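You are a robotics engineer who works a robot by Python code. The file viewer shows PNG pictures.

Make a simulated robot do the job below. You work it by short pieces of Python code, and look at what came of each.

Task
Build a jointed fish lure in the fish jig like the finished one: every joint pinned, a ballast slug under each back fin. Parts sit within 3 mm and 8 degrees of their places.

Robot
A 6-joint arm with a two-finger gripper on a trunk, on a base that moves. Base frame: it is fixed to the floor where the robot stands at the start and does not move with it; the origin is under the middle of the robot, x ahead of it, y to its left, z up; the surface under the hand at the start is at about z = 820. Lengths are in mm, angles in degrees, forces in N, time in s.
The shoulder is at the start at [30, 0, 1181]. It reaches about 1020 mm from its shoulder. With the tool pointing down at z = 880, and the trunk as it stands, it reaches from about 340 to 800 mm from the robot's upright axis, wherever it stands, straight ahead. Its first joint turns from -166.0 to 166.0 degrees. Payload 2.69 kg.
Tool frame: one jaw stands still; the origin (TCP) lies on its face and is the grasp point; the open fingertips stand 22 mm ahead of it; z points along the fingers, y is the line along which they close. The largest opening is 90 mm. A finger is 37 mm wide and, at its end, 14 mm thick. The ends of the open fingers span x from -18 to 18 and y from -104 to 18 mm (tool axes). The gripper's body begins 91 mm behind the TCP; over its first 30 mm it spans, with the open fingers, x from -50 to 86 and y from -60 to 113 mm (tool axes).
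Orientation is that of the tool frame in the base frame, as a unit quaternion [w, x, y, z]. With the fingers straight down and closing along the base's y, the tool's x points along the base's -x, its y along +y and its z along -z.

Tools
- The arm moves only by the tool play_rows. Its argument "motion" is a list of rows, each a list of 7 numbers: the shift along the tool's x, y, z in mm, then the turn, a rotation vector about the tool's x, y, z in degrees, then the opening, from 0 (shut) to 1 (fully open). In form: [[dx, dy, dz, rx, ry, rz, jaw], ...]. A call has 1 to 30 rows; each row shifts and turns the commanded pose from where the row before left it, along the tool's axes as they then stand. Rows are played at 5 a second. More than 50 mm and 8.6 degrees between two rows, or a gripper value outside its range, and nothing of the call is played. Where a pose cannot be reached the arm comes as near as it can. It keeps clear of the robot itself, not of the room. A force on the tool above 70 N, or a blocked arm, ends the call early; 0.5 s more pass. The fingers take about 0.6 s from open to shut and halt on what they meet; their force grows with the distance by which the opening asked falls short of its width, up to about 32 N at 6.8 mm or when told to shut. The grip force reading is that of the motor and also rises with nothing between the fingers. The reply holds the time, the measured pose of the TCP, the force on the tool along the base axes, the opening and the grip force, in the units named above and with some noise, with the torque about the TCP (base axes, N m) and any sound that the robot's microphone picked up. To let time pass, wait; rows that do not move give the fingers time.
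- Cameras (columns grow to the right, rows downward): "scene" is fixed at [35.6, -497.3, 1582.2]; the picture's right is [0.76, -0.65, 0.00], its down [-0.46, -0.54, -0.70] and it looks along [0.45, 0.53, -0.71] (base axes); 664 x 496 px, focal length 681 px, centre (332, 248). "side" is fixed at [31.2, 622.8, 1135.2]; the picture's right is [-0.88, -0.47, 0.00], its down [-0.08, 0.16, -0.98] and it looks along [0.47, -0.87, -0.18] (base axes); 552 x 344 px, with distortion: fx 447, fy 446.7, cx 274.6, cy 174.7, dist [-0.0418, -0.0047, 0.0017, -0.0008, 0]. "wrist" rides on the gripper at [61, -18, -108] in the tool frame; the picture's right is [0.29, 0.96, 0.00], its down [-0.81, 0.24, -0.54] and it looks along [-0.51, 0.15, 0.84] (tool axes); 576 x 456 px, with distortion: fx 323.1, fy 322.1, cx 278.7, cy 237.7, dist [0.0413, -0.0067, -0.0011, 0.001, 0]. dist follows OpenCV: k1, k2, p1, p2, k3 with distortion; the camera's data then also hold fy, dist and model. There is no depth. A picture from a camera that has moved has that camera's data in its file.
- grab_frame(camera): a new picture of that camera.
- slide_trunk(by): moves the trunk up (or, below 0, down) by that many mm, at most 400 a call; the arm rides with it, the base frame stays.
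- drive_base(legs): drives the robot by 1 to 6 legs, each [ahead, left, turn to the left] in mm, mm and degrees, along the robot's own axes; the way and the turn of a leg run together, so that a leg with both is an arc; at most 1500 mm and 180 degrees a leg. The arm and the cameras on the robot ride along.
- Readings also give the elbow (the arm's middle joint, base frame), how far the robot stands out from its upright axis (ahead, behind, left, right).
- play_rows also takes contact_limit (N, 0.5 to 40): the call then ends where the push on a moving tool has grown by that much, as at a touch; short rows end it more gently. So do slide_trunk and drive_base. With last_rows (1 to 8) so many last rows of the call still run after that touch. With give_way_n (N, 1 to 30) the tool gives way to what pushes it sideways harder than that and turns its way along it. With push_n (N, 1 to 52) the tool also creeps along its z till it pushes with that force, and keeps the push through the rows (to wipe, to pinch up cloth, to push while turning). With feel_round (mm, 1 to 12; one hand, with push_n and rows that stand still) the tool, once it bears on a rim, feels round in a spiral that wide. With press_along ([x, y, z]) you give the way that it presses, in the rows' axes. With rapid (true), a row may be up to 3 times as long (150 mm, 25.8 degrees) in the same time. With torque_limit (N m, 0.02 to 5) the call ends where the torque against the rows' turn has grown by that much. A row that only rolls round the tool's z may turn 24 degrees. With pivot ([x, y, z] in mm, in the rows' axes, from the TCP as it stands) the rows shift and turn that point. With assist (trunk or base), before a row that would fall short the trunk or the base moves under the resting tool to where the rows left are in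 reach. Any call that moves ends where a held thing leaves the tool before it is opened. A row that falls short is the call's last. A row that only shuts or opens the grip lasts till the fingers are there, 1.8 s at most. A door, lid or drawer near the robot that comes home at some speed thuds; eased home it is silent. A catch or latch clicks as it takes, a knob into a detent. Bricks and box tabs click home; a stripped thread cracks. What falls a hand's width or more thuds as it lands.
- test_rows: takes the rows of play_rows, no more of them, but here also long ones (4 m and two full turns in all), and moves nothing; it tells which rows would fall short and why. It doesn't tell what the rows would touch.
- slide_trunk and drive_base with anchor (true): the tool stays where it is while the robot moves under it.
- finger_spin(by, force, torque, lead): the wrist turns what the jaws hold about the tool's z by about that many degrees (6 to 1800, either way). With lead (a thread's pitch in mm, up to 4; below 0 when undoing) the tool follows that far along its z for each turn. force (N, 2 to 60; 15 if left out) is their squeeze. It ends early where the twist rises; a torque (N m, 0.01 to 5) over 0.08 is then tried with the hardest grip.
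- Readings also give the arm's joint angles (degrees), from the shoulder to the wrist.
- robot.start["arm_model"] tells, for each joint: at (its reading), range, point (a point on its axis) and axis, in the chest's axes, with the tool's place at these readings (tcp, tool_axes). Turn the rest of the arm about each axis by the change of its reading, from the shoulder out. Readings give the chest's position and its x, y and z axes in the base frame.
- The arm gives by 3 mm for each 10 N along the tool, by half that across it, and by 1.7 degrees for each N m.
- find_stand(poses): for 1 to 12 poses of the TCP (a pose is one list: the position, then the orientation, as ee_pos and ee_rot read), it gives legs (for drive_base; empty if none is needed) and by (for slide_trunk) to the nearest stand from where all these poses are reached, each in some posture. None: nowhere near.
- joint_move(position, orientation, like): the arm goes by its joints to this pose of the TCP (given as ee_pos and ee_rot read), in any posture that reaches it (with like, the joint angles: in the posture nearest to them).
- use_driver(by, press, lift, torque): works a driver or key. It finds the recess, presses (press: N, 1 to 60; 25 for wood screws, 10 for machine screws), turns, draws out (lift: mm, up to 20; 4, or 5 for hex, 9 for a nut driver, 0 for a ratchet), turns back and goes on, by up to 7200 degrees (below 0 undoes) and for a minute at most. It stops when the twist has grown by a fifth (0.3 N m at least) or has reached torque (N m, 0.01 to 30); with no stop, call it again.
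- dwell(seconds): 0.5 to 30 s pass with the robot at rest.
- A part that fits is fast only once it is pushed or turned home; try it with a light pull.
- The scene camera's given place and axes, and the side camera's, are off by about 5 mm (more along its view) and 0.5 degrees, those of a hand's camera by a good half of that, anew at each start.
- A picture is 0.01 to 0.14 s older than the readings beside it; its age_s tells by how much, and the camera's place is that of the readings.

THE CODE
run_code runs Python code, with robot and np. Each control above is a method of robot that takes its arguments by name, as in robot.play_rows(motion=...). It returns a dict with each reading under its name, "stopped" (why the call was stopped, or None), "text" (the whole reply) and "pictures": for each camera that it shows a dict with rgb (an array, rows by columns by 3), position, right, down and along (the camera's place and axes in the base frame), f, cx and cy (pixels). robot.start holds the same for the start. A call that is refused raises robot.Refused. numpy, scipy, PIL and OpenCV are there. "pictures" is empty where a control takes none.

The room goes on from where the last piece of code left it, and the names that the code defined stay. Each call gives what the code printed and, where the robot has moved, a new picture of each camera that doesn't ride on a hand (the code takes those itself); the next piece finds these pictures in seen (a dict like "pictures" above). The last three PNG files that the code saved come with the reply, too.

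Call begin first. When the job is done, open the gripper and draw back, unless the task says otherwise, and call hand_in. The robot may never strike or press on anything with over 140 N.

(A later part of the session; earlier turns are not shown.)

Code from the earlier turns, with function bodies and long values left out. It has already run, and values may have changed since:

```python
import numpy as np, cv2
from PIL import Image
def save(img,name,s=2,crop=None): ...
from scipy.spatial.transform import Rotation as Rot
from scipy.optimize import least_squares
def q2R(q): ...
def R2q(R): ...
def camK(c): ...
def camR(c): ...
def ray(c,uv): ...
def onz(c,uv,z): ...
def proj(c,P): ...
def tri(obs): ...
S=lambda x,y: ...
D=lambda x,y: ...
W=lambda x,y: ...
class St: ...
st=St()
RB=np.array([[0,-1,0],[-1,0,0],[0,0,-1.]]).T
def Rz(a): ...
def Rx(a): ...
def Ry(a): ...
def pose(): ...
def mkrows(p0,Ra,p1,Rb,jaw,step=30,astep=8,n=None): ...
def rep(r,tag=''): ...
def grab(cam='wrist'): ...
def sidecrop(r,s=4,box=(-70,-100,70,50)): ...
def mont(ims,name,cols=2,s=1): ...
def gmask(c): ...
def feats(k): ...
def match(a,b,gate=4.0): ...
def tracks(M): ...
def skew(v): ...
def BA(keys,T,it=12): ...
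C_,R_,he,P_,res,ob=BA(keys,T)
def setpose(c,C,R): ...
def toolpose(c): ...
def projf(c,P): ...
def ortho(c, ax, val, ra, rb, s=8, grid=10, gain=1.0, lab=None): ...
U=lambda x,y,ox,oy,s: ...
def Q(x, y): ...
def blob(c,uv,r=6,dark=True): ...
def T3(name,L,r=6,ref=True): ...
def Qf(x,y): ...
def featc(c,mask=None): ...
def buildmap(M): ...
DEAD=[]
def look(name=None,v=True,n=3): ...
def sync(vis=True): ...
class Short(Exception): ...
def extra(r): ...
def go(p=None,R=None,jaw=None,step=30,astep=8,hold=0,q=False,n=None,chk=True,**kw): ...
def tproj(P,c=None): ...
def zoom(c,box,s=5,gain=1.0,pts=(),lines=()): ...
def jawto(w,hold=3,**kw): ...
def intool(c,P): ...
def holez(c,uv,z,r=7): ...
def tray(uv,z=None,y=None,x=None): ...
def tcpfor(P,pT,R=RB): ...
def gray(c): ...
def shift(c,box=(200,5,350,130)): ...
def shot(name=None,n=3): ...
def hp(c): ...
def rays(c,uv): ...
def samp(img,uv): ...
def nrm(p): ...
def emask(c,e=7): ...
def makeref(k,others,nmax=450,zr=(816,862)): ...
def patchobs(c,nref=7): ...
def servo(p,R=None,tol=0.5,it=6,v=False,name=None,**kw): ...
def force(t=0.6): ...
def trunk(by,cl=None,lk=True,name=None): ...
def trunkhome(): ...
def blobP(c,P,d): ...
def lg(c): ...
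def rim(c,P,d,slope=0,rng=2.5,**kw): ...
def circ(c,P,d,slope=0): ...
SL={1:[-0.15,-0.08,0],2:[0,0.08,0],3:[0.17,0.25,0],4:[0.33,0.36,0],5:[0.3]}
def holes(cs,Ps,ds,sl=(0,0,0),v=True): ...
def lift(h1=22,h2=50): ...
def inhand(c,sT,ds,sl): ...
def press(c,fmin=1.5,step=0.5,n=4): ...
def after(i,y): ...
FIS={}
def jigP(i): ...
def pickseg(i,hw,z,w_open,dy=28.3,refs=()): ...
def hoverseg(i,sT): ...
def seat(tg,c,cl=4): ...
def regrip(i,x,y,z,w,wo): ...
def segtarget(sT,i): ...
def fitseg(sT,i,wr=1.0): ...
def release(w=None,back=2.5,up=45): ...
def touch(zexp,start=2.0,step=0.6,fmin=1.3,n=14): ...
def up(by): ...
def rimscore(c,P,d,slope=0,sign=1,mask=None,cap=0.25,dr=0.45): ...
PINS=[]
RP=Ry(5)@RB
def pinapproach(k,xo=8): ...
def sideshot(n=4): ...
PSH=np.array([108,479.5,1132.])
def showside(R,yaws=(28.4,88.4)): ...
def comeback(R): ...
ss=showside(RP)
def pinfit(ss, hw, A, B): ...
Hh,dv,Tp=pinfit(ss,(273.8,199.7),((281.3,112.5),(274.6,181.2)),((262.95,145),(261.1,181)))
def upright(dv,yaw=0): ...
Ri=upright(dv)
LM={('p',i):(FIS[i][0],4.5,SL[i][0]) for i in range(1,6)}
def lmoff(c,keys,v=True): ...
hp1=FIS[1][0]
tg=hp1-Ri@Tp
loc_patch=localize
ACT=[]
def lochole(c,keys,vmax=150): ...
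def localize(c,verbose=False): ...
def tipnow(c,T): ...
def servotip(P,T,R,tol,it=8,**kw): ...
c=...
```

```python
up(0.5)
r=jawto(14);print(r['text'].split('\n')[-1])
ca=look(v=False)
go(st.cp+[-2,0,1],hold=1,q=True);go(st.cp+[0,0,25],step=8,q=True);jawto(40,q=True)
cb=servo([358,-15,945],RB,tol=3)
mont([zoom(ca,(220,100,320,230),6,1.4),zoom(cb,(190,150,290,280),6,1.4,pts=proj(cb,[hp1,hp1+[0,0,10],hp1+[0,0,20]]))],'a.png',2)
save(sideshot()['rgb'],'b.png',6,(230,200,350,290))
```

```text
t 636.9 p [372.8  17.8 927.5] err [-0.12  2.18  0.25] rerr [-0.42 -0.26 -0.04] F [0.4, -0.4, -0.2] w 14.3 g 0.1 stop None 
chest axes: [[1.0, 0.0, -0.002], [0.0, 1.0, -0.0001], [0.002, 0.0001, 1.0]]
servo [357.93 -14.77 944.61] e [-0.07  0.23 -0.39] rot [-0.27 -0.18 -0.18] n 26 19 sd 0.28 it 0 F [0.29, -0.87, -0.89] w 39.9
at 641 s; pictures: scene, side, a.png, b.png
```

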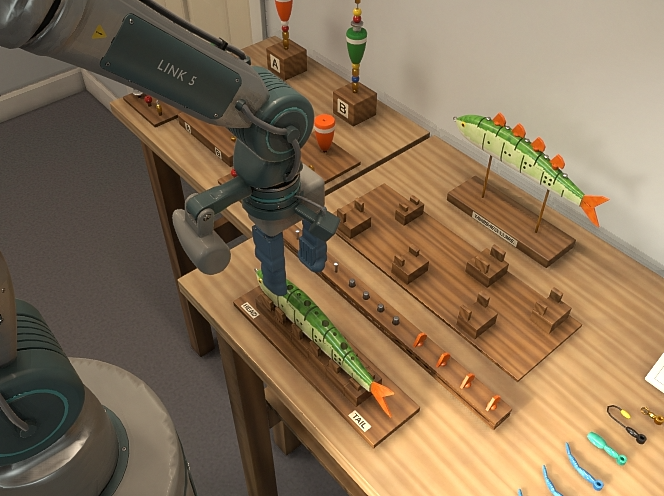

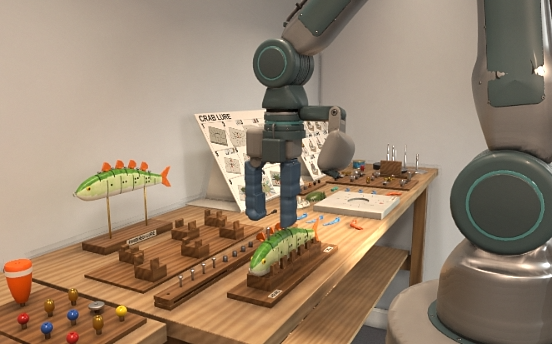

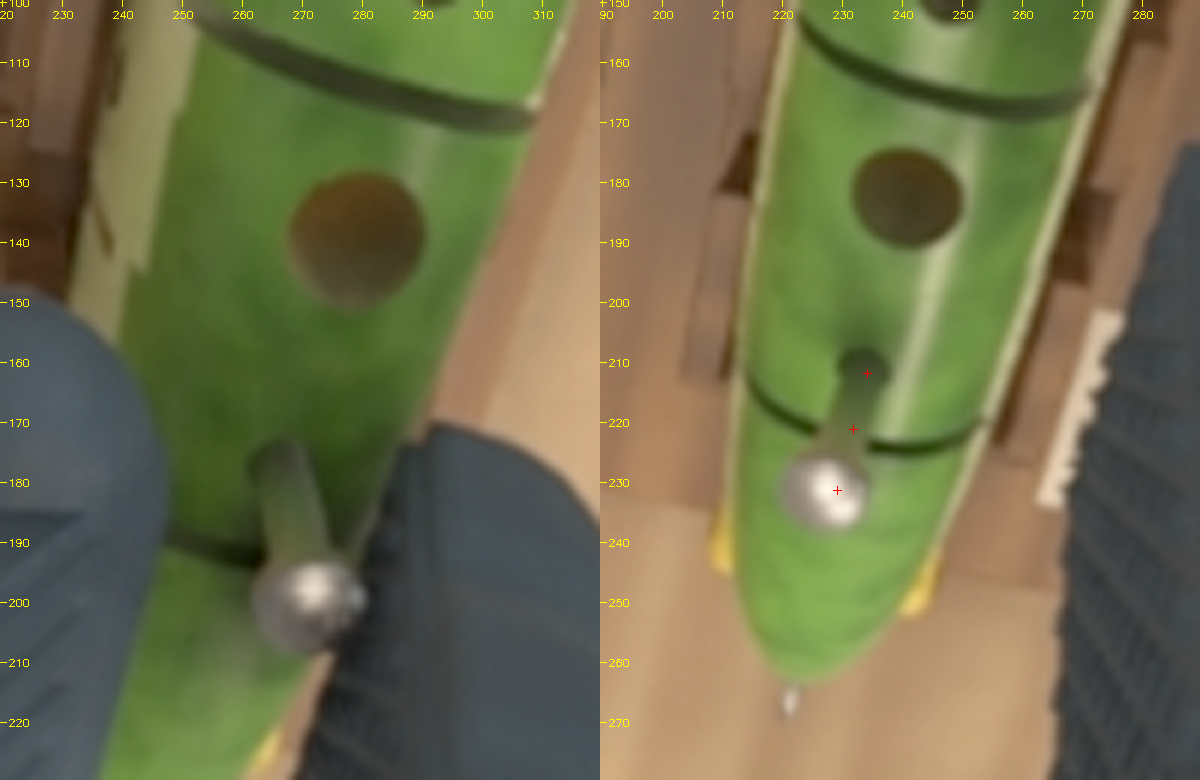

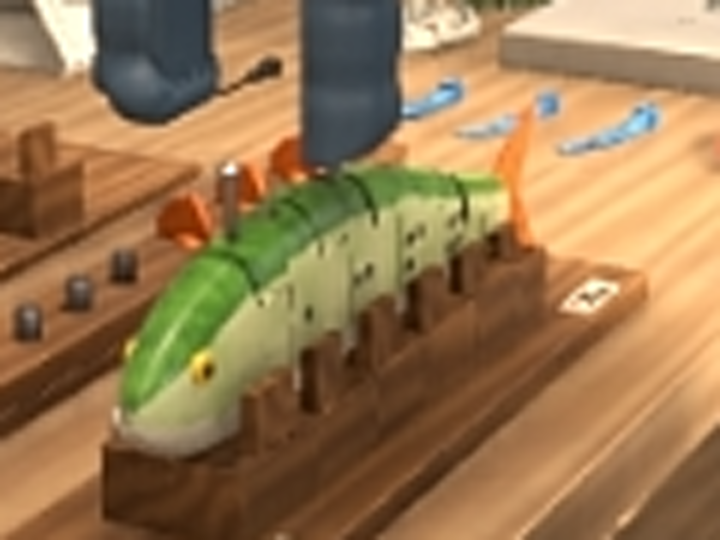

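```python
def headpos(c,P,rng=3):
    X,d,s=rim(c,P,7.2,sign=2,rng=rng);return X
def rimc(c,P,d,rng=3):
    # grey head on green: use saturation-like edge
    f=c['rgb'].astype(np.float32)+8;cc=dict(c);cc['ch']=cv2.GaussianBlur(np.log(f[...,1]/f[...,2]),(0,0),0.5);return rim(cc,P,d,sign=2,rng=rng)
cc=servo([358,35,950],RB,tol=3)
ob=[(c,proj(c,rimc(c,hp1+[1,0,20],7.2)[0])[0]) for c in (ca,cb,cc)];Xh,e=tri(ob);print('head',Xh,e)
def pushpin(Xh,xo,zend,fmax=14,step=2.0):
    t=np.array([Xh[0]+4.5,Xh[1]+xo,Xh[2]+1.5+22])
    go([st.cp[0],st.cp[1],max(st.cp[2],t[2]+8)],q=True);go(t+[0,0,8],RB,q=True);c=servo(t+[0,0,2.5],RB,tol=(0.6,1,1))
    F0=force(1.0);z=c['tcp'][2]
    while True:
        up(-step);F=force(0.5)-F0;c=look(v=False);z=c['tcp'][2]
        print('  tip z %.1f'%(z-22),'xy',(c['tcp']-t)[:2],'F',F,'T',st.last['wrist_torque'],extra(st.last) or '')
        if F[2]>fmax or z-22<zend or np.abs(F[:2]).max()>6: break
        if F[2]>5: step=1.0
    return c,F
c,F=pushpin(Xh,11,hp1[2]+2,fmax=8)
```

```text
servo [357.05  36.11 949.85] e [-0.95  1.11 -0.15] rot [-0.39 -0.08 -0.18] n 34 17 sd 0.28 it 0 F [0.09, 0.91, 0.28] w 39.9
head [374.98   8.92 920.83] [0.3, 0.3, 0.5]
servo [380.07  20.58 946.55] e [ 0.59  0.66 -0.28] rot [-0.17 -0.03 -0.12] n 27 16 sd 0.3 it 1 F [0.04, -0.08, 0.31] w 39.9
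  tip z 922.3 xy [0.42 1.32] F [-0.16 -0.07  0.21] T [0.0, 0.02, 0.01] 
  tip z 921.3 xy [0.46 1.32] F [-0.03 -0.44  2.47] T [-0.04, 0.0, 0.06] 
  tip z 918.9 xy [0.07 1.2 ] F [-0.06 -0.17  0.54] T [-0.03, 0.0, -0.01] 
  tip z 917.5 xy [0.24 0.43] F [0.   0.28 2.42] T [-0.03, 0.01, 0.01] 
  tip z 915.3 xy [0.04 1.03] F [-0.54 -0.21  2.05] T [-0.01, 0.02, 0.02] 
  tip z 914.2 xy [0.31 0.62] F [-0.7  -0.4   4.39] T [-0.11, 0.01, 0.04] 
  tip z 913.4 xy [0.34 0.57] F [-0.73 -0.74  8.  ] T [-0.13, 0.04, -0.02] 
  tip z 912.5 xy [0.36 0.57] F [-1.29 -0.65  9.06] T [-0.13, 0.04, 0.0]
at 655 s; pictures: scene, side
```

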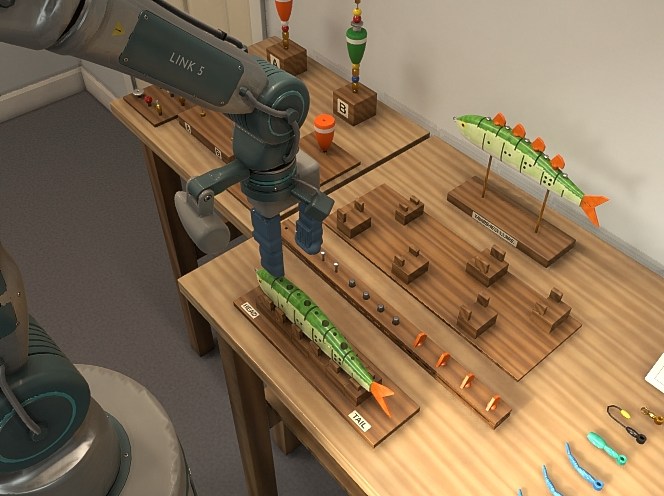

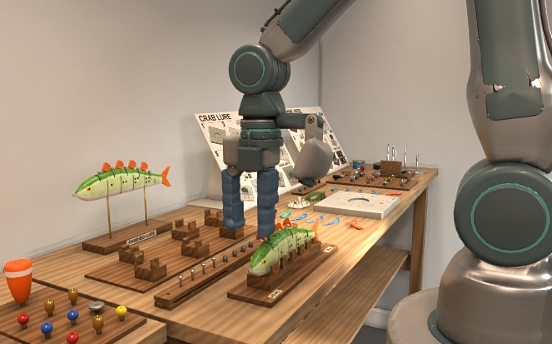

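```python
def pushon(zend,fmax=20,step=1.0,F0=np.array([0,0,-0.1])):
    while True:
        up(-step);F=force(0.5)-F0;c=look(v=False);z=c['tcp'][2]
        print('  tip z %.1f'%(z-22),'xy',c['tcp'][:2],'F',F,'T',st.last['wrist_torque'],extra(st.last) or '')
        if F[2]>fmax or z-22<zend or np.abs(F[:2]).max()>6: break
    return c,F
c,F=pushon(905.0,18)
```

```text
tip z 912.3 xy [380.15  20.66] F [-1.54 -1.66 11.05] T [-0.14, 0.07, -0.01] 
  tip z 909.6 xy [379.65  20.32] F [-0.72 -0.47  7.35] T [-0.13, 0.03, -0.02] 
  tip z 909.4 xy [379.75  20.6 ] F [-1.49 -1.41  8.11] T [-0.11, 0.07, 0.01] 
  tip z 908.0 xy [379.62  20.49] F [-1.11 -1.01  8.21] T [-0.14, 0.07, 0.01] 
  tip z 907.5 xy [379.58  20.8 ] F [-0.87 -0.93  6.71] T [-0.14, 0.05, -0.01] 
  tip z 906.3 xy [379.35  20.33] F [-0.66 -1.16  8.31] T [-0.11, 0.03, -0.01] 
  tip z 906.0 xy [379.55  20.59] F [-1.42 -1.34  8.29] T [-0.15, 0.05, -0.05] 
  tip z 904.6 xy [379.63  20.87] F [-1.58 -1.21  8.12] T [-0.12, 0.06, 0.02]
at 664 s; pictures: scene, side
```

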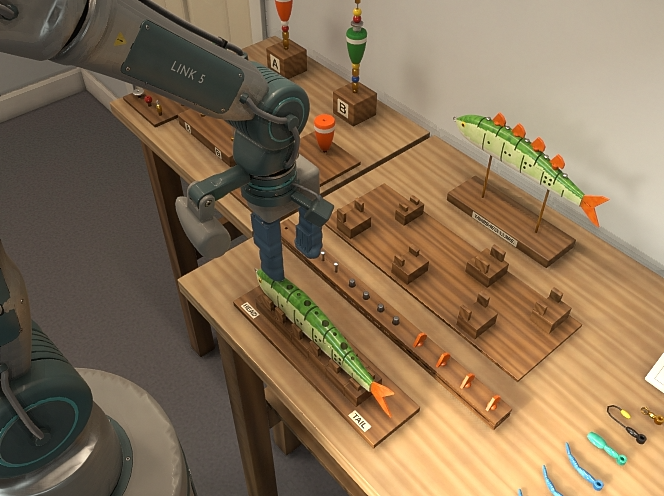

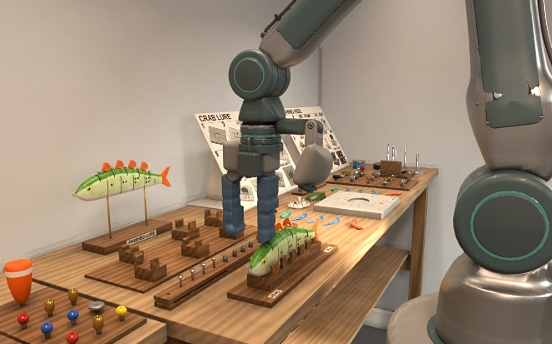

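```python
c,F=pushon(903.2,13,step=0.8)
up(25);trunkhome();jawto(70,q=True);sync()
ACT.remove(('p',1))
cs=[servo(p,RB,tol=3) for p in ([358,40,940],[358,-20,935],[358,-70,935])]
def headtri(cs,P):
    for it in range(2):
        ob=[(c,proj(c,rimc(c,P,7.2,rng=2.5)[0])[0]) for c in cs];P,e=tri(ob)
    print('head',P,e);return P
Xh=headtri(cs,hp1+[0,0,2])
mont([zoom(c,tuple(np.r_[proj(c,Xh)[0]-35,proj(c,Xh)[0]+35].astype(int)),7,1.3,lines=[circ(c,Xh,7.2)]) for c in cs],'a.png',3)
```

```text
tip z 904.5 xy [379.48  20.77] F [-1.19 -0.24 11.34] T [-0.19, 0.08, 0.0] 
  tip z 904.5 xy [379.48  20.74] F [-0.92 -0.17 10.86] T [-0.2, 0.08, -0.05] 
  tip z 904.0 xy [379.54  21.01] F [-2.28 -1.06 13.93] T [-0.23, 0.12, 0.0] 
servo [357.63  39.48 938.76] e [-0.37 -0.52 -1.24] rot [-0.27 -0.03 -0.15] n 77 48 sd 0.23 it 0 F [-0.31, 0.59, -1.01] w 69.8
servo [357.88 -19.84 935.15] e [-0.12  0.16  0.15] rot [-0.12 -0.05 -0.1 ] n 70 63 sd 0.24 it 0 F [0.12, -0.87, -0.28] w 69.8
servo [358.42 -70.36 935.61] e [ 0.42 -0.36  0.61] rot [-0.06  0.11 -0.09] n 74 72 sd 0.27 it 0 F [-0.19, -1.14, 0.58] w 69.8
head [374.25   7.45 905.2 ] [0.2, 0.2, 0.1]
at 673 s; pictures: scene, side, a.png
```

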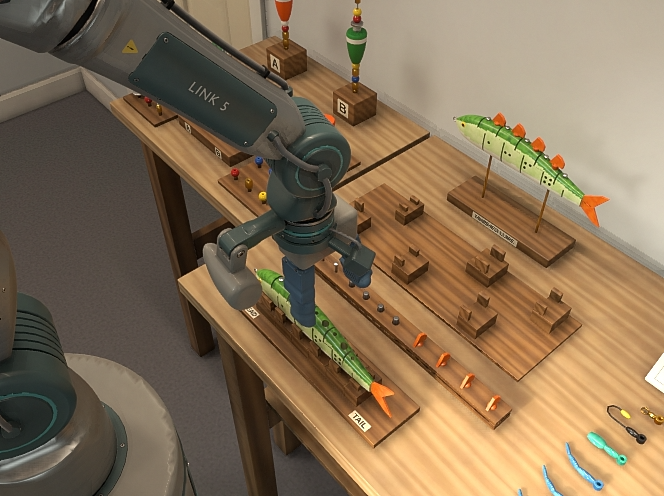

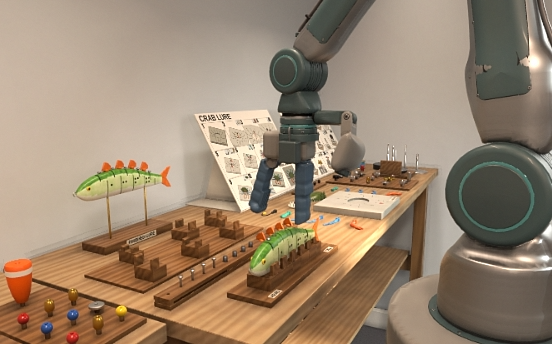

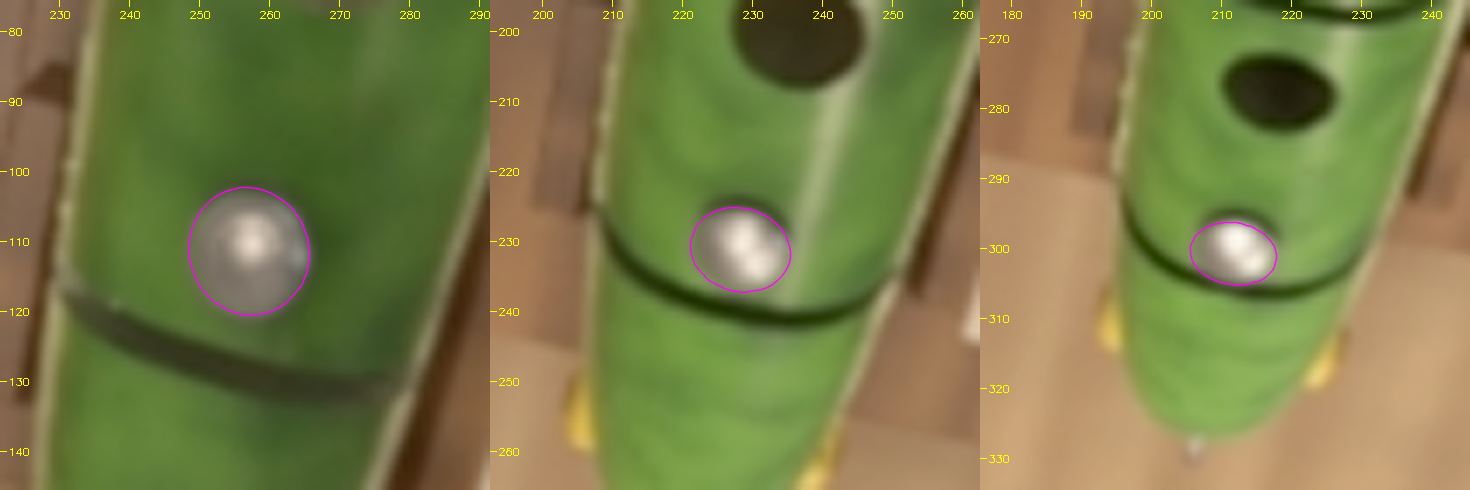

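```python
HEADS={1:Xh}
def pinapproach(k,xo=8):
    P=PINS[k]
    go([st.cp[0],st.cp[1],950],q=True);go([470,P[1]+xo,950],RP,jaw=15/90,q=True);sync()
    t0=P-RP@np.array([xo,-6.0,5.5])
    c=servo(t0+[0,0,24],RP,tol=1.0)
    c=servo(t0+[0,0,3],RP,tol=(0.8,0.8,0.8),contact_limit=3,step=10)
    assert not st.last['stopped']
    t1=P-RP@np.array([xo,-2.9,5.6])
    c=servo(t1,RP,tol=(0.4,0.6,0.3),it=8)
    X,d,s=rim(c,P,7.2,sign=2,rng=2);print('head',X,'in tool',intool(c,X),'tip z',(c['tcp']+c['tR']@[0,1,22])[2])
    return c
def pinpick(k,xo):
    c0=pinapproach(k,xo)
    r=jawto(3.0);print('F',force(1.0));c1=look()
    assert 5.5<r['gripper_width']<7.6
    c2,F,r=trunk(6);c3,F,r=trunk(22)
    mont([zoom(x,(240,140,310,250),5,1.6) for x in (c0,c1,c2,c3)],'b.png',4)
    assert 5.5<st.last['gripper_width']<7.6
    P=PINS[k];DEAD.append((P-[8,8,25],P+[8,8,5]))
    go(st.cp+[0,0,40],q=True);trunkhome()
    ss=showside(RP)
    mont([zoom(s,(230,80,330,210),7,1.3) for s in ss]+[zoom(ss[0]['wr'],(245,160,300,250),9,1.8)],'a.png',3)
    return ss
ss=pinpick(1,8)
```

```text
servo [472.26 115.33 885.02] e [-0.16 -0.65  0.14] rot [0.23 0.01 0.05] n 44 32 sd 0.18 it 1 F [0.16, -0.1, -0.07] w 14.5
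servo [472.37 116.09 863.5 ] e [-0.04  0.11 -0.39] rot [0.23 0.03 0.02] n 44 37 sd 0.2 it 3 F [0.28, 0.27, 0.08] w 14.5
servo [475.8  116.26 860.42] e [ 0.29  0.29 -0.3 ] rot [0.19 0.07 0.12] n 44 33 sd 0.2 it 0 F [-0.58, 0.24, -0.2] w 14.5
head [479.99 108.06 854.88] in tool [ 8.23 -4.65  5.11] tip z 838.589803686862
 t 683.2 p [474.7 116.8 860.3] err [-0.95  0.68 -0.27] rerr [ 0.16  0.19 -0.09] F [-1.8, 0.8, 0.4] w 7.0 g 31.6 stop None 
F [-1.6   0.53  0.04]
  loc n 36 30 43 sd [0.2  0.16 0.19] tcp [475.64 115.76 859.83] -cp [-0.02 -0.36 -0.74] rot [0.19 0.23 0.02]
trunk 6 tcp [475.71 115.85 866.62] F [-0.42 -0.27  0.02] T [0.05, -0.01, -0.01] w 7.0 g 31.5  
trunk 22 tcp [475.7  115.57 888.27] F [0.1  0.16 0.  ] T [0.05, 0.0, -0.03] w 7.0 g 31.2
at 699 s; pictures: scene, side, b.png
```

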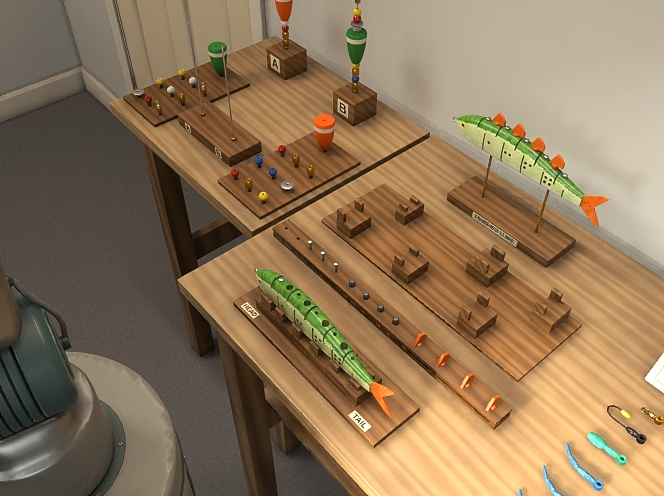

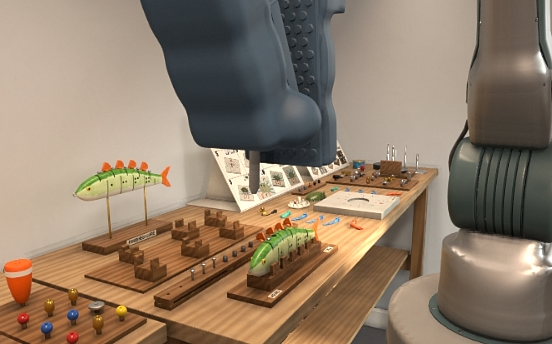

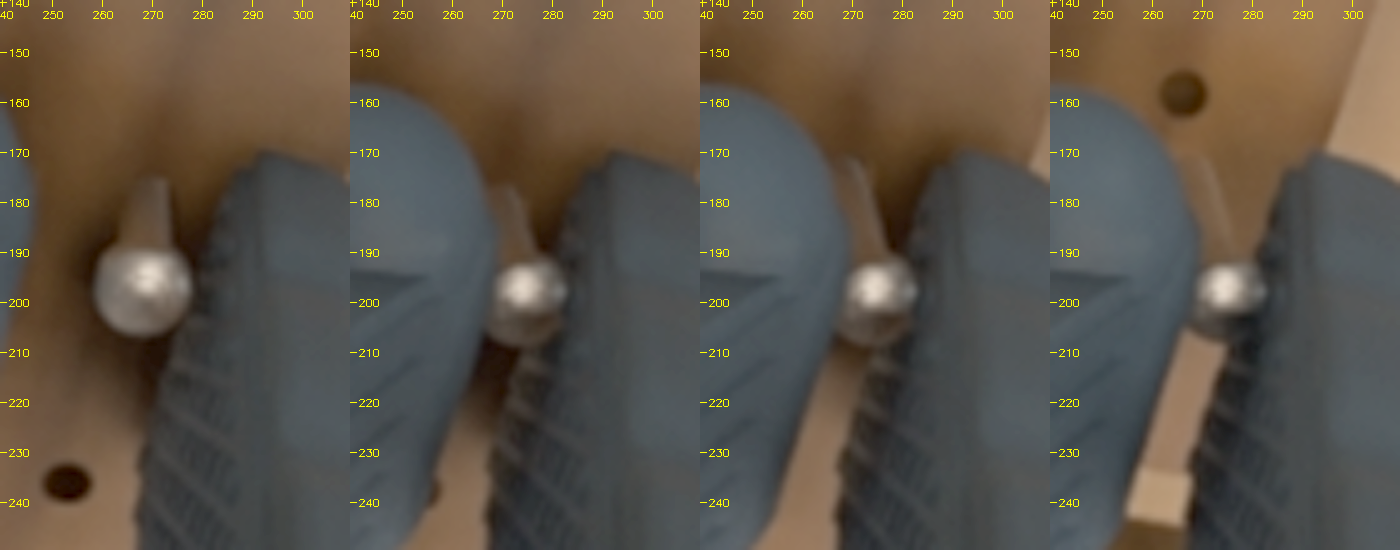

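```python
def pinpics(ss,name='c.png'):
    mont([zoom(s,(225,90,315,210),7,1.3) for s in ss]+[zoom(ss[0]['wr'],(245,160,300,250),9,1.8)],name,3)
pinpics(ss)
```

```text
at 699 s; pictures: c.png
```

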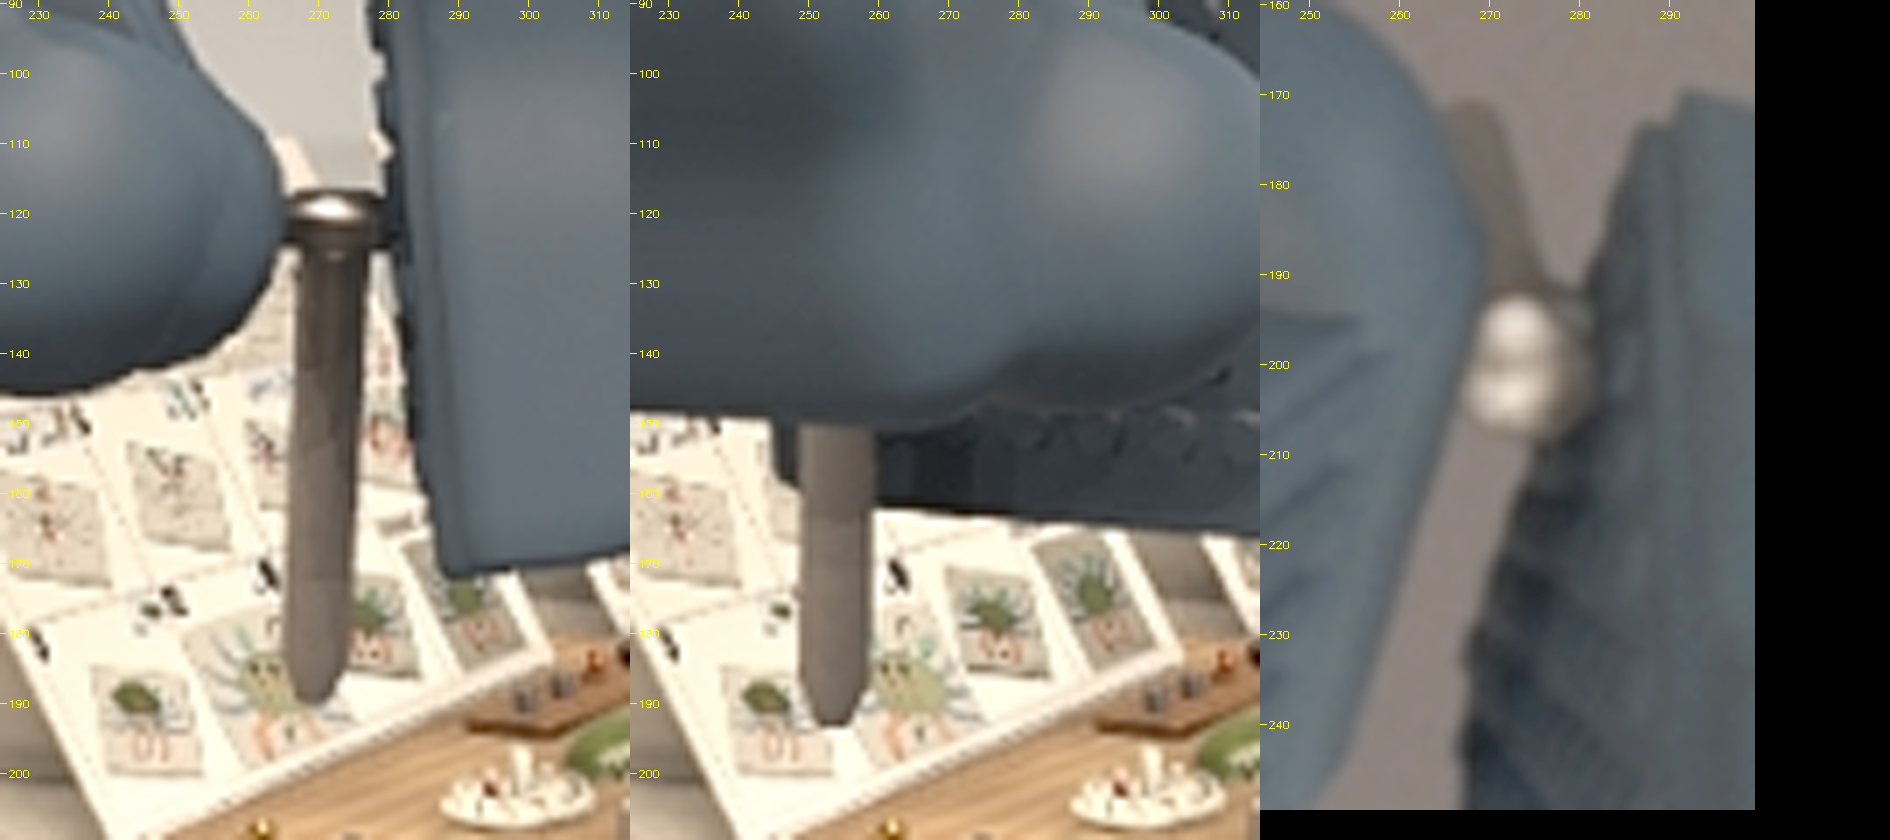

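```python
def pininsert(j,Hh,dv,Tp,depth=8.0):
    Ri=upright(dv);comeback(Ri);sync()
    hp_=FIS[j][0];tg=hp_-Ri@Tp
    go([tg[0],tg[1],990],Ri,q=True);c=servo(tg+[0,0,18],Ri,tol=0.8)
    lmoff(c,[k for k in ACT if j<=k[1]<=j+1])
    c=servotip(hp_+[0,0,3],Tp,Ri,(0.35,0.35,1));c0=c
    for by in (-3.5,-2,-2,-1.5,-1.5,-1.5):
        c,F,r=trunk(by);e=tipnow(c,Tp)-hp_;print('     tip',e,c.get('nl'))
        if np.linalg.norm(F)>1.3 or e[2]<-depth: break
    mont([zoom(x,(220,100,320,250),5,1.4,pts=tproj([Hh,Tp]),lines=[circ(x,hp_,4.8)]) for x in (c0,c)],'a.png',2)
    return c,e,F
def pinrelease(j):
    hp_=FIS[j][0];ACT.remove(('p',j))
    up(0.5);jawto(14,q=True);ca=look(v=False)
    go(st.cp+[-2,0,1],hold=1,q=True);go(st.cp+[0,0,25],step=8,q=True);jawto(40,q=True)
    cb=servo([358,hp_[1]-25,hp_[2]+48],RB,tol=3);cc=servo([358,hp_[1]+30,hp_[2]+48],RB,tol=3)
    best=None
    for h in (4,8,12,16,20):
        sc_=sum(rimc(c,hp_+[0,0,h],7.2)[2] for c in (cb,cc))
        if best is None or sc_>best[0]: best=(sc_,h)
    Xh=headtri([ca,cb,cc],hp_+[0,0,best[1]])
    mont([zoom(c,tuple(np.r_[proj(c,Xh)[0]-40,proj(c,Xh)[0]+40].astype(int)),6,1.3,lines=[circ(c,Xh,7.2)]) for c in (ca,cb,cc)],'b.png',3)
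    return Xh
Hh,dv,Tp=pinfit(ss,(273.6,199.7),((272.35,121),(269.3,190)),((254.2,153),(253.6,184)))
c,e,F=pininsert(2,Hh,dv,Tp)
if e[2]<-4.5: Xh=pinrelease(2)
```

```text
head [ 8.11 -2.16  5.  ] tilt [ 8.05  0.23 26.84] tip [ 8.22 -5.92 31.57] tip px [[266.71 171.8 ]]
servo [373.63 -20.85 956.53] e [ 0.31 -0.23  0.43] rot [-0.37  0.09 -0.05] n 1 9 sd 0.51 it 3 F [-0.37, -0.24, 0.03] w 7.0
    lm ('p', 2) [263. 158.] [-0.14 -0.17] 4.37 0.24
    lm ('p', 3) [284.  79.] [0.01 0.04] 4.67 0.25
    lm ('s', 2) [273. 122.] [0.   0.06] 9.21 0.21
    lm ('s', 3) [295.  33.] [-0.01 -0.07] 9.35 0.17
servo [373.56 -20.46 941.62] e [0.24 0.16 0.52] rot [-0.38  0.09  0.03] n 6 10 sd 0.34 it 0 F [0.1, -0.17, -0.28] w 7.0
   tip err [ 0.2  -0.05  0.57] landmarks 3 0.34
trunk -3.5 tcp [373.1  -20.58 938.8 ] F [-0.07  0.11  0.09] T [-0.01, 0.02, -0.01] w 7.0 g 31.5  
     tip [-0.27 -0.19  0.76] 3
trunk -2 tcp [373.94 -20.7  936.33] F [ 0.06 -0.3   0.16] T [0.04, 0.0, 0.02] w 7.0 g 31.0  
     tip [ 0.58 -0.26 -1.72] 3
trunk -2 tcp [373.5  -20.85 934.35] F [ 0.07 -0.03 -0.1 ] T [-0.01, 0.0, 0.01] w 7.0 g 31.3  
     tip [ 0.15 -0.42 -3.7 ] 3
trunk -1.5 tcp [373.38 -20.5  932.73] F [-0.25 -0.15  0.39] T [-0.02, -0.03, 0.01] w 7.0 g 31.0  
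     tip [-0.04 -0.06 -5.32] 3
trunk -1.5 tcp [373.03 -20.48 931.24] F [-0.07 -0.28  0.2 ] T [-0.02, -0.03, 0.0] w 7.0 g 31.7  
     tip [-0.34 -0.03 -6.82] 3
trunk -1.5 tcp [373.39 -20.64 930.08] F [-0.28  0.13  0.64] T [0.01, -0.02, 0.0] w 7.0 g 31.0  
     tip [-0.02 -0.18 -7.98] 2
servo [358.45 -55.04 955.89] e [ 0.45 -1.33  1.92] rot [-0.22  0.21  0.03] n 33 16 sd 0.3 it 0 F [-0.42, -0.38, -0.51] w 40.1
servo [358.11   1.06 952.82] e [ 0.11 -0.23 -1.16] rot [-0.22  0.04 -0.01] n 25 13 sd 0.29 it 0 F [0.03, 1.15, 0.11] w 40.1
head [375.93 -28.36 925.92] [1.2, 1.0, 0.7]
at 725 s; pictures: scene, side, a.png, b.png
```

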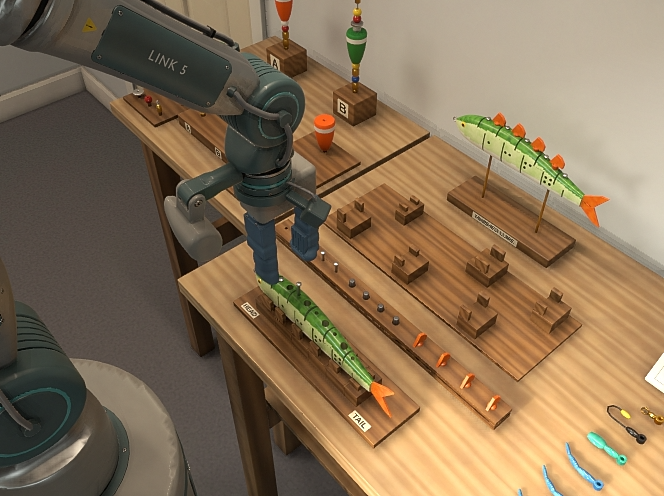

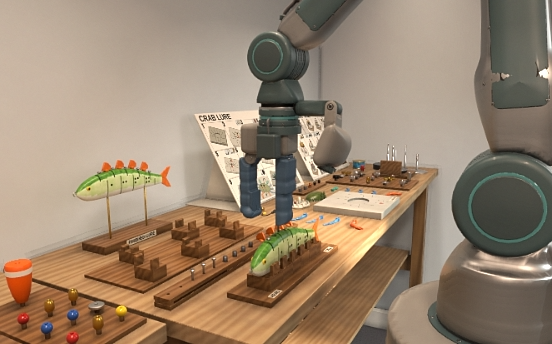

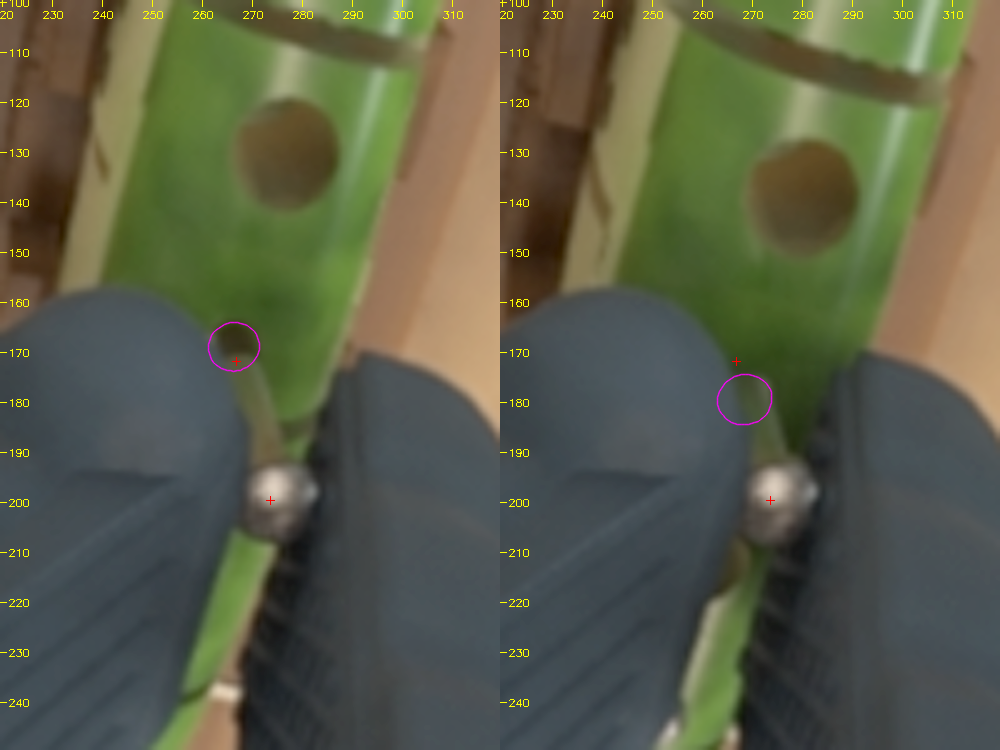

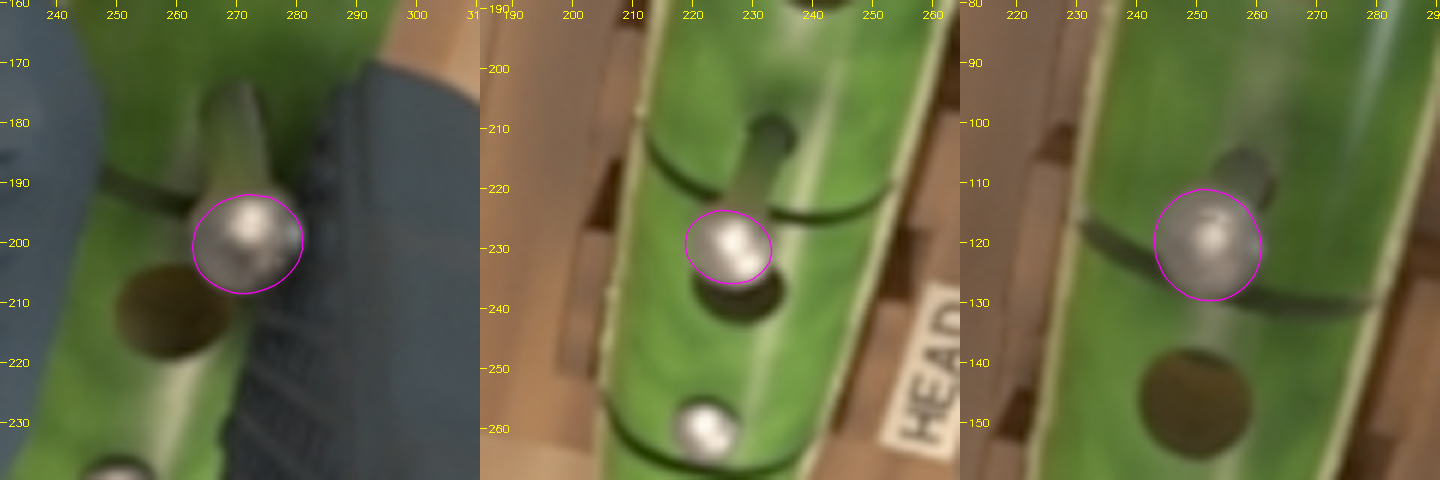

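```python
def pushpin(j,Xh,xo,R=RB,fmax=22):
    hp_=FIS[j][0]
    pt=np.array([xo,4.5,22.]);t=np.array([(Xh[0]*2+hp_[0])/3,(Xh[1]*2+hp_[1])/3,Xh[2]+1.0])-R@pt
    go([st.cp[0],st.cp[1],max(st.cp[2],t[2]+9)],q=True);go(t+[0,0,9],R,q=True);c=servo(t+[0,0,2.5],R,tol=(0.6,1,1))
    F0=force(1.0);step=2.5;log=[]
    while True:
        up(-step);F=force(0.5)-F0;c=look(v=False);p=tipnow(c,pt);h=p[2]-hp_[2];log.append('%.1f:%.1f'%(h,F[2]))
        if F[2]>fmax or np.abs(F[:2]).max()>6 or (h<3.2 and F[2]>13.5) or h<1.0: break
        step=2.5 if F[2]<4 and h>9 else (1.5 if h>5 else 0.9)
    print(' '.join(log),'| F',F,'xy',p[:2]-hp_[:2],extra(st.last) or '')
    return h,F
def pincheck(j):
    hp_=FIS[j][0]
    up(25);trunkhome();jawto(70,q=True);sync()
    cs=[servo([358,hp_[1]+d,hp_[2]+38],RB,tol=3) for d in (33,-25,-65)]
    Xh=headtri(cs,hp_+[0,0,3]);print('above hole',Xh-hp_);HEADS[j]=Xh
    for i in range(max(1,j-1),min(j+2,6)):
        if ('s',i) in ACT: FIS[i][1][:2]=np.mean([rim(c,FIS[i][1],9.25,SL[i][1])[0] for c in cs if 20<proj(c,FIS[i][1])[0][1]<400] or [FIS[i][1]],0)[:2]
        if ('p',i) in ACT: FIS[i][0][:2]=np.mean([rim(c,FIS[i][0],4.5,SL[i][0])[0] for c in cs if 20<proj(c,FIS[i][0])[0][1]<400] or [FIS[i][0]],0)[:2]
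        print(i,FIS[i][:2].round(2).tolist())
    mont([zoom(c,tuple(np.r_[proj(c,Xh)[0]-45,proj(c,Xh)[0]+45].astype(int)),5,1.3,lines=[circ(c,Xh,7.2)]) for c in cs],'d.png',3)
h,F=pushpin(2,Xh,0)
if h<4: pincheck(2)
```

```text
servo [380.15 -29.15 950.45] e [ 0.12 -0.67 -0.97] rot [-0.11 -0.04 -0.04] n 35 33 sd 0.29 it 1 F [0.4, -0.07, 0.48] w 40.1
20.6:-0.3 17.9:1.8 15.4:1.0 13.6:2.2 12.1:3.3 9.6:6.9 9.4:10.2 7.8:8.5 5.5:7.0 4.4:6.8 4.1:8.2 2.6:7.9 2.0:9.2 1.9:9.2 1.7:11.2 1.4:13.9 | F [-1.93 -0.55 13.89] xy [ 1.26 -0.62] 
servo [357.55   3.74 943.34] e [-0.45 -0.55 -0.64] rot [-0.18  0.07  0.03] n 77 57 sd 0.26 it 0 F [-0.24, 0.35, -0.02] w 69.9
servo [357.9  -53.4  944.39] e [-0.1   0.31  0.41] rot [-0.09  0.13  0.03] n 80 58 sd 0.28 it 0 F [-0.03, -0.89, 0.15] w 69.9
servo [358.59 -93.54 945.15] e [0.59 0.17 1.17] rot [-0.06  0.12 -0.01] n 86 70 sd 0.17 it 0 F [-0.11, -0.96, -0.13] w 69.9
head [375.16 -28.96 908.5 ] [0.2, 0.3, 0.2]
above hole [ 0.41 -0.25  2.52]
1 [[373.97, 7.51, 902.15], [374.41, -10.83, 905.15]]
2 [[374.75, -28.71, 905.97], [374.41, -46.66, 905.18]]
3 [[374.38, -65.27, 902.72], [374.17, -83.25, 898.92]]
at 754 s; pictures: scene, side, d.png
```

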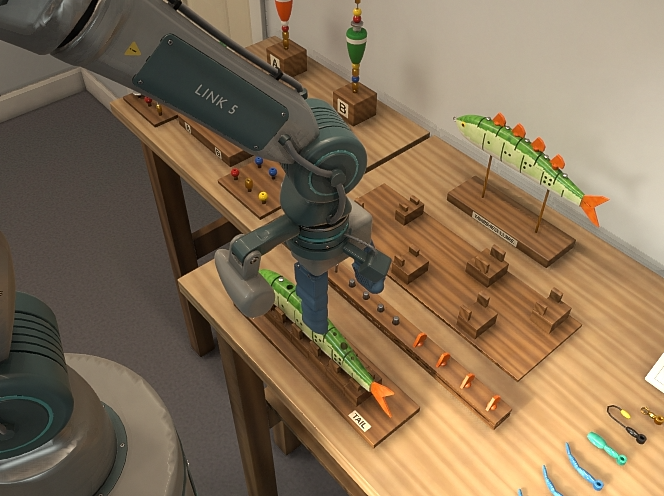

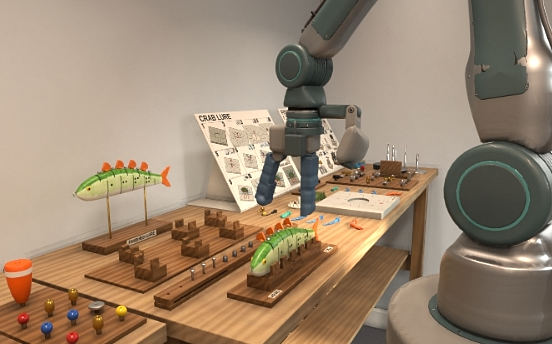

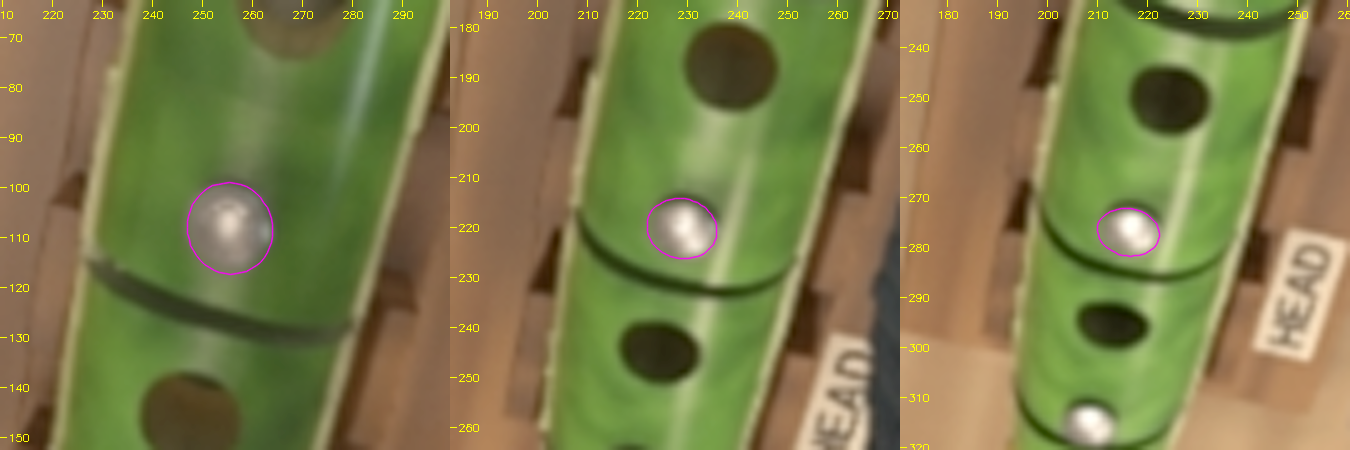

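```python
ss=pinpick(2,0);pinpics(ss,'p3.png')
```

```text
servo [473.01  78.69 885.43] e [0.47 0.79 0.34] rot [-0.13 -0.06 -0.17] n 53 64 sd 0.15 it 1 F [0.39, 0.32, -0.2] w 15.0
servo [472.12  77.2  864.64] e [-0.43 -0.69  0.56] rot [-0.12 -0.07 -0.17] n 45 55 sd 0.15 it 0 F [-0.14, 0.09, -0.2] w 15.0
servo [475.25  77.36 860.79] e [-0.4  -0.54 -0.13] rot [-0.13 -0.05 -0.16] n 49 61 sd 0.15 it 4 F [0.15, 0.14, 0.14] w 15.0
head [478.54  76.15 855.08] in tool [ 1.18 -3.77  5.4 ] tip z 838.954968390529
 t 764.9 p [475.7  77.5 864.9] err [ 0.25 -0.13  4.05] rerr [-0.17 -0.14 -0.24] F [-0.6, 1.5, 4.8] w 1.0 g 0.1 stop stopped in row 2: the held thing left the tool; the commanded pose is now the measured one 
   >> ['stopped in row 2: the held thing left the tool; the commanded pose is now the measured one']
Traceback (most recent call last):
  File "code77", line 2, in <module>
    ss=pinpick(2,0);pinpics(ss,'p3.png')
  File "code73", line 16, in pinpick
    r=jawto(3.0);print('F',force(1.0));c1=look()
  File "code27", line 4, in jawto
    return go(jaw=float(np.clip(w/90.,0,1)),hold=hold,**kw)
  File "code23", line 27, in go
    if 'contact_limit' not in kw: raise Short('stopped')
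                                  ^^^^^^^^^^^^^^^^^^^^^^
Short: stopped
at 765 s; pictures: scene, side
```

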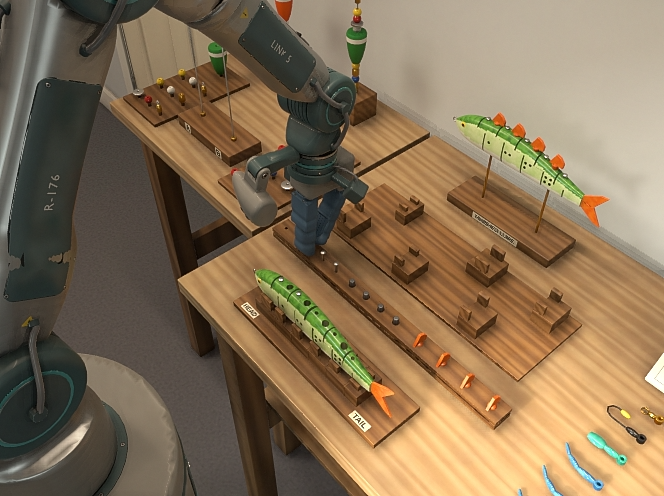

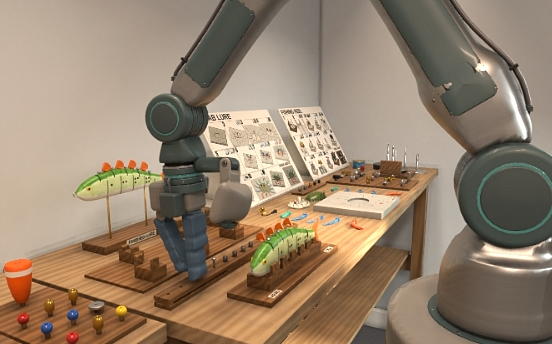

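```python
print(force());c0=look();st.cp=c0['tcp'].copy()
up(4);print(force());c1=look(v=False)
jawto(16,q=True);c2=look()
X,d,s=rim(c2,PINS[2],7.2,sign=2,rng=3);print(X,d,s)
mont([zoom(x,(230,140,310,250),6,1.6) for x in (c0,c1,c2)],'q1.png',3)
```

```text
[-0.32 -0.17  4.63]
  loc n 52 49 61 sd [0.16 0.12 0.15] tcp [476.24  76.81 864.44] -cp [ 0.54 -0.69 -0.46] rot [-0.09 -0.16 -0.21]
[ 0.02 -0.02 -0.31]
  loc n 52 66 89 sd [0.15 0.11 0.13] tcp [475.85  76.94 866.56] -cp [-0.39  0.13 -1.88] rot [-0.13 -0.03 -0.21]
[481.6   76.84 855.08] 7.633935530280135 0.26585835218429565
at 768 s; pictures: scene, side, q1.png
```

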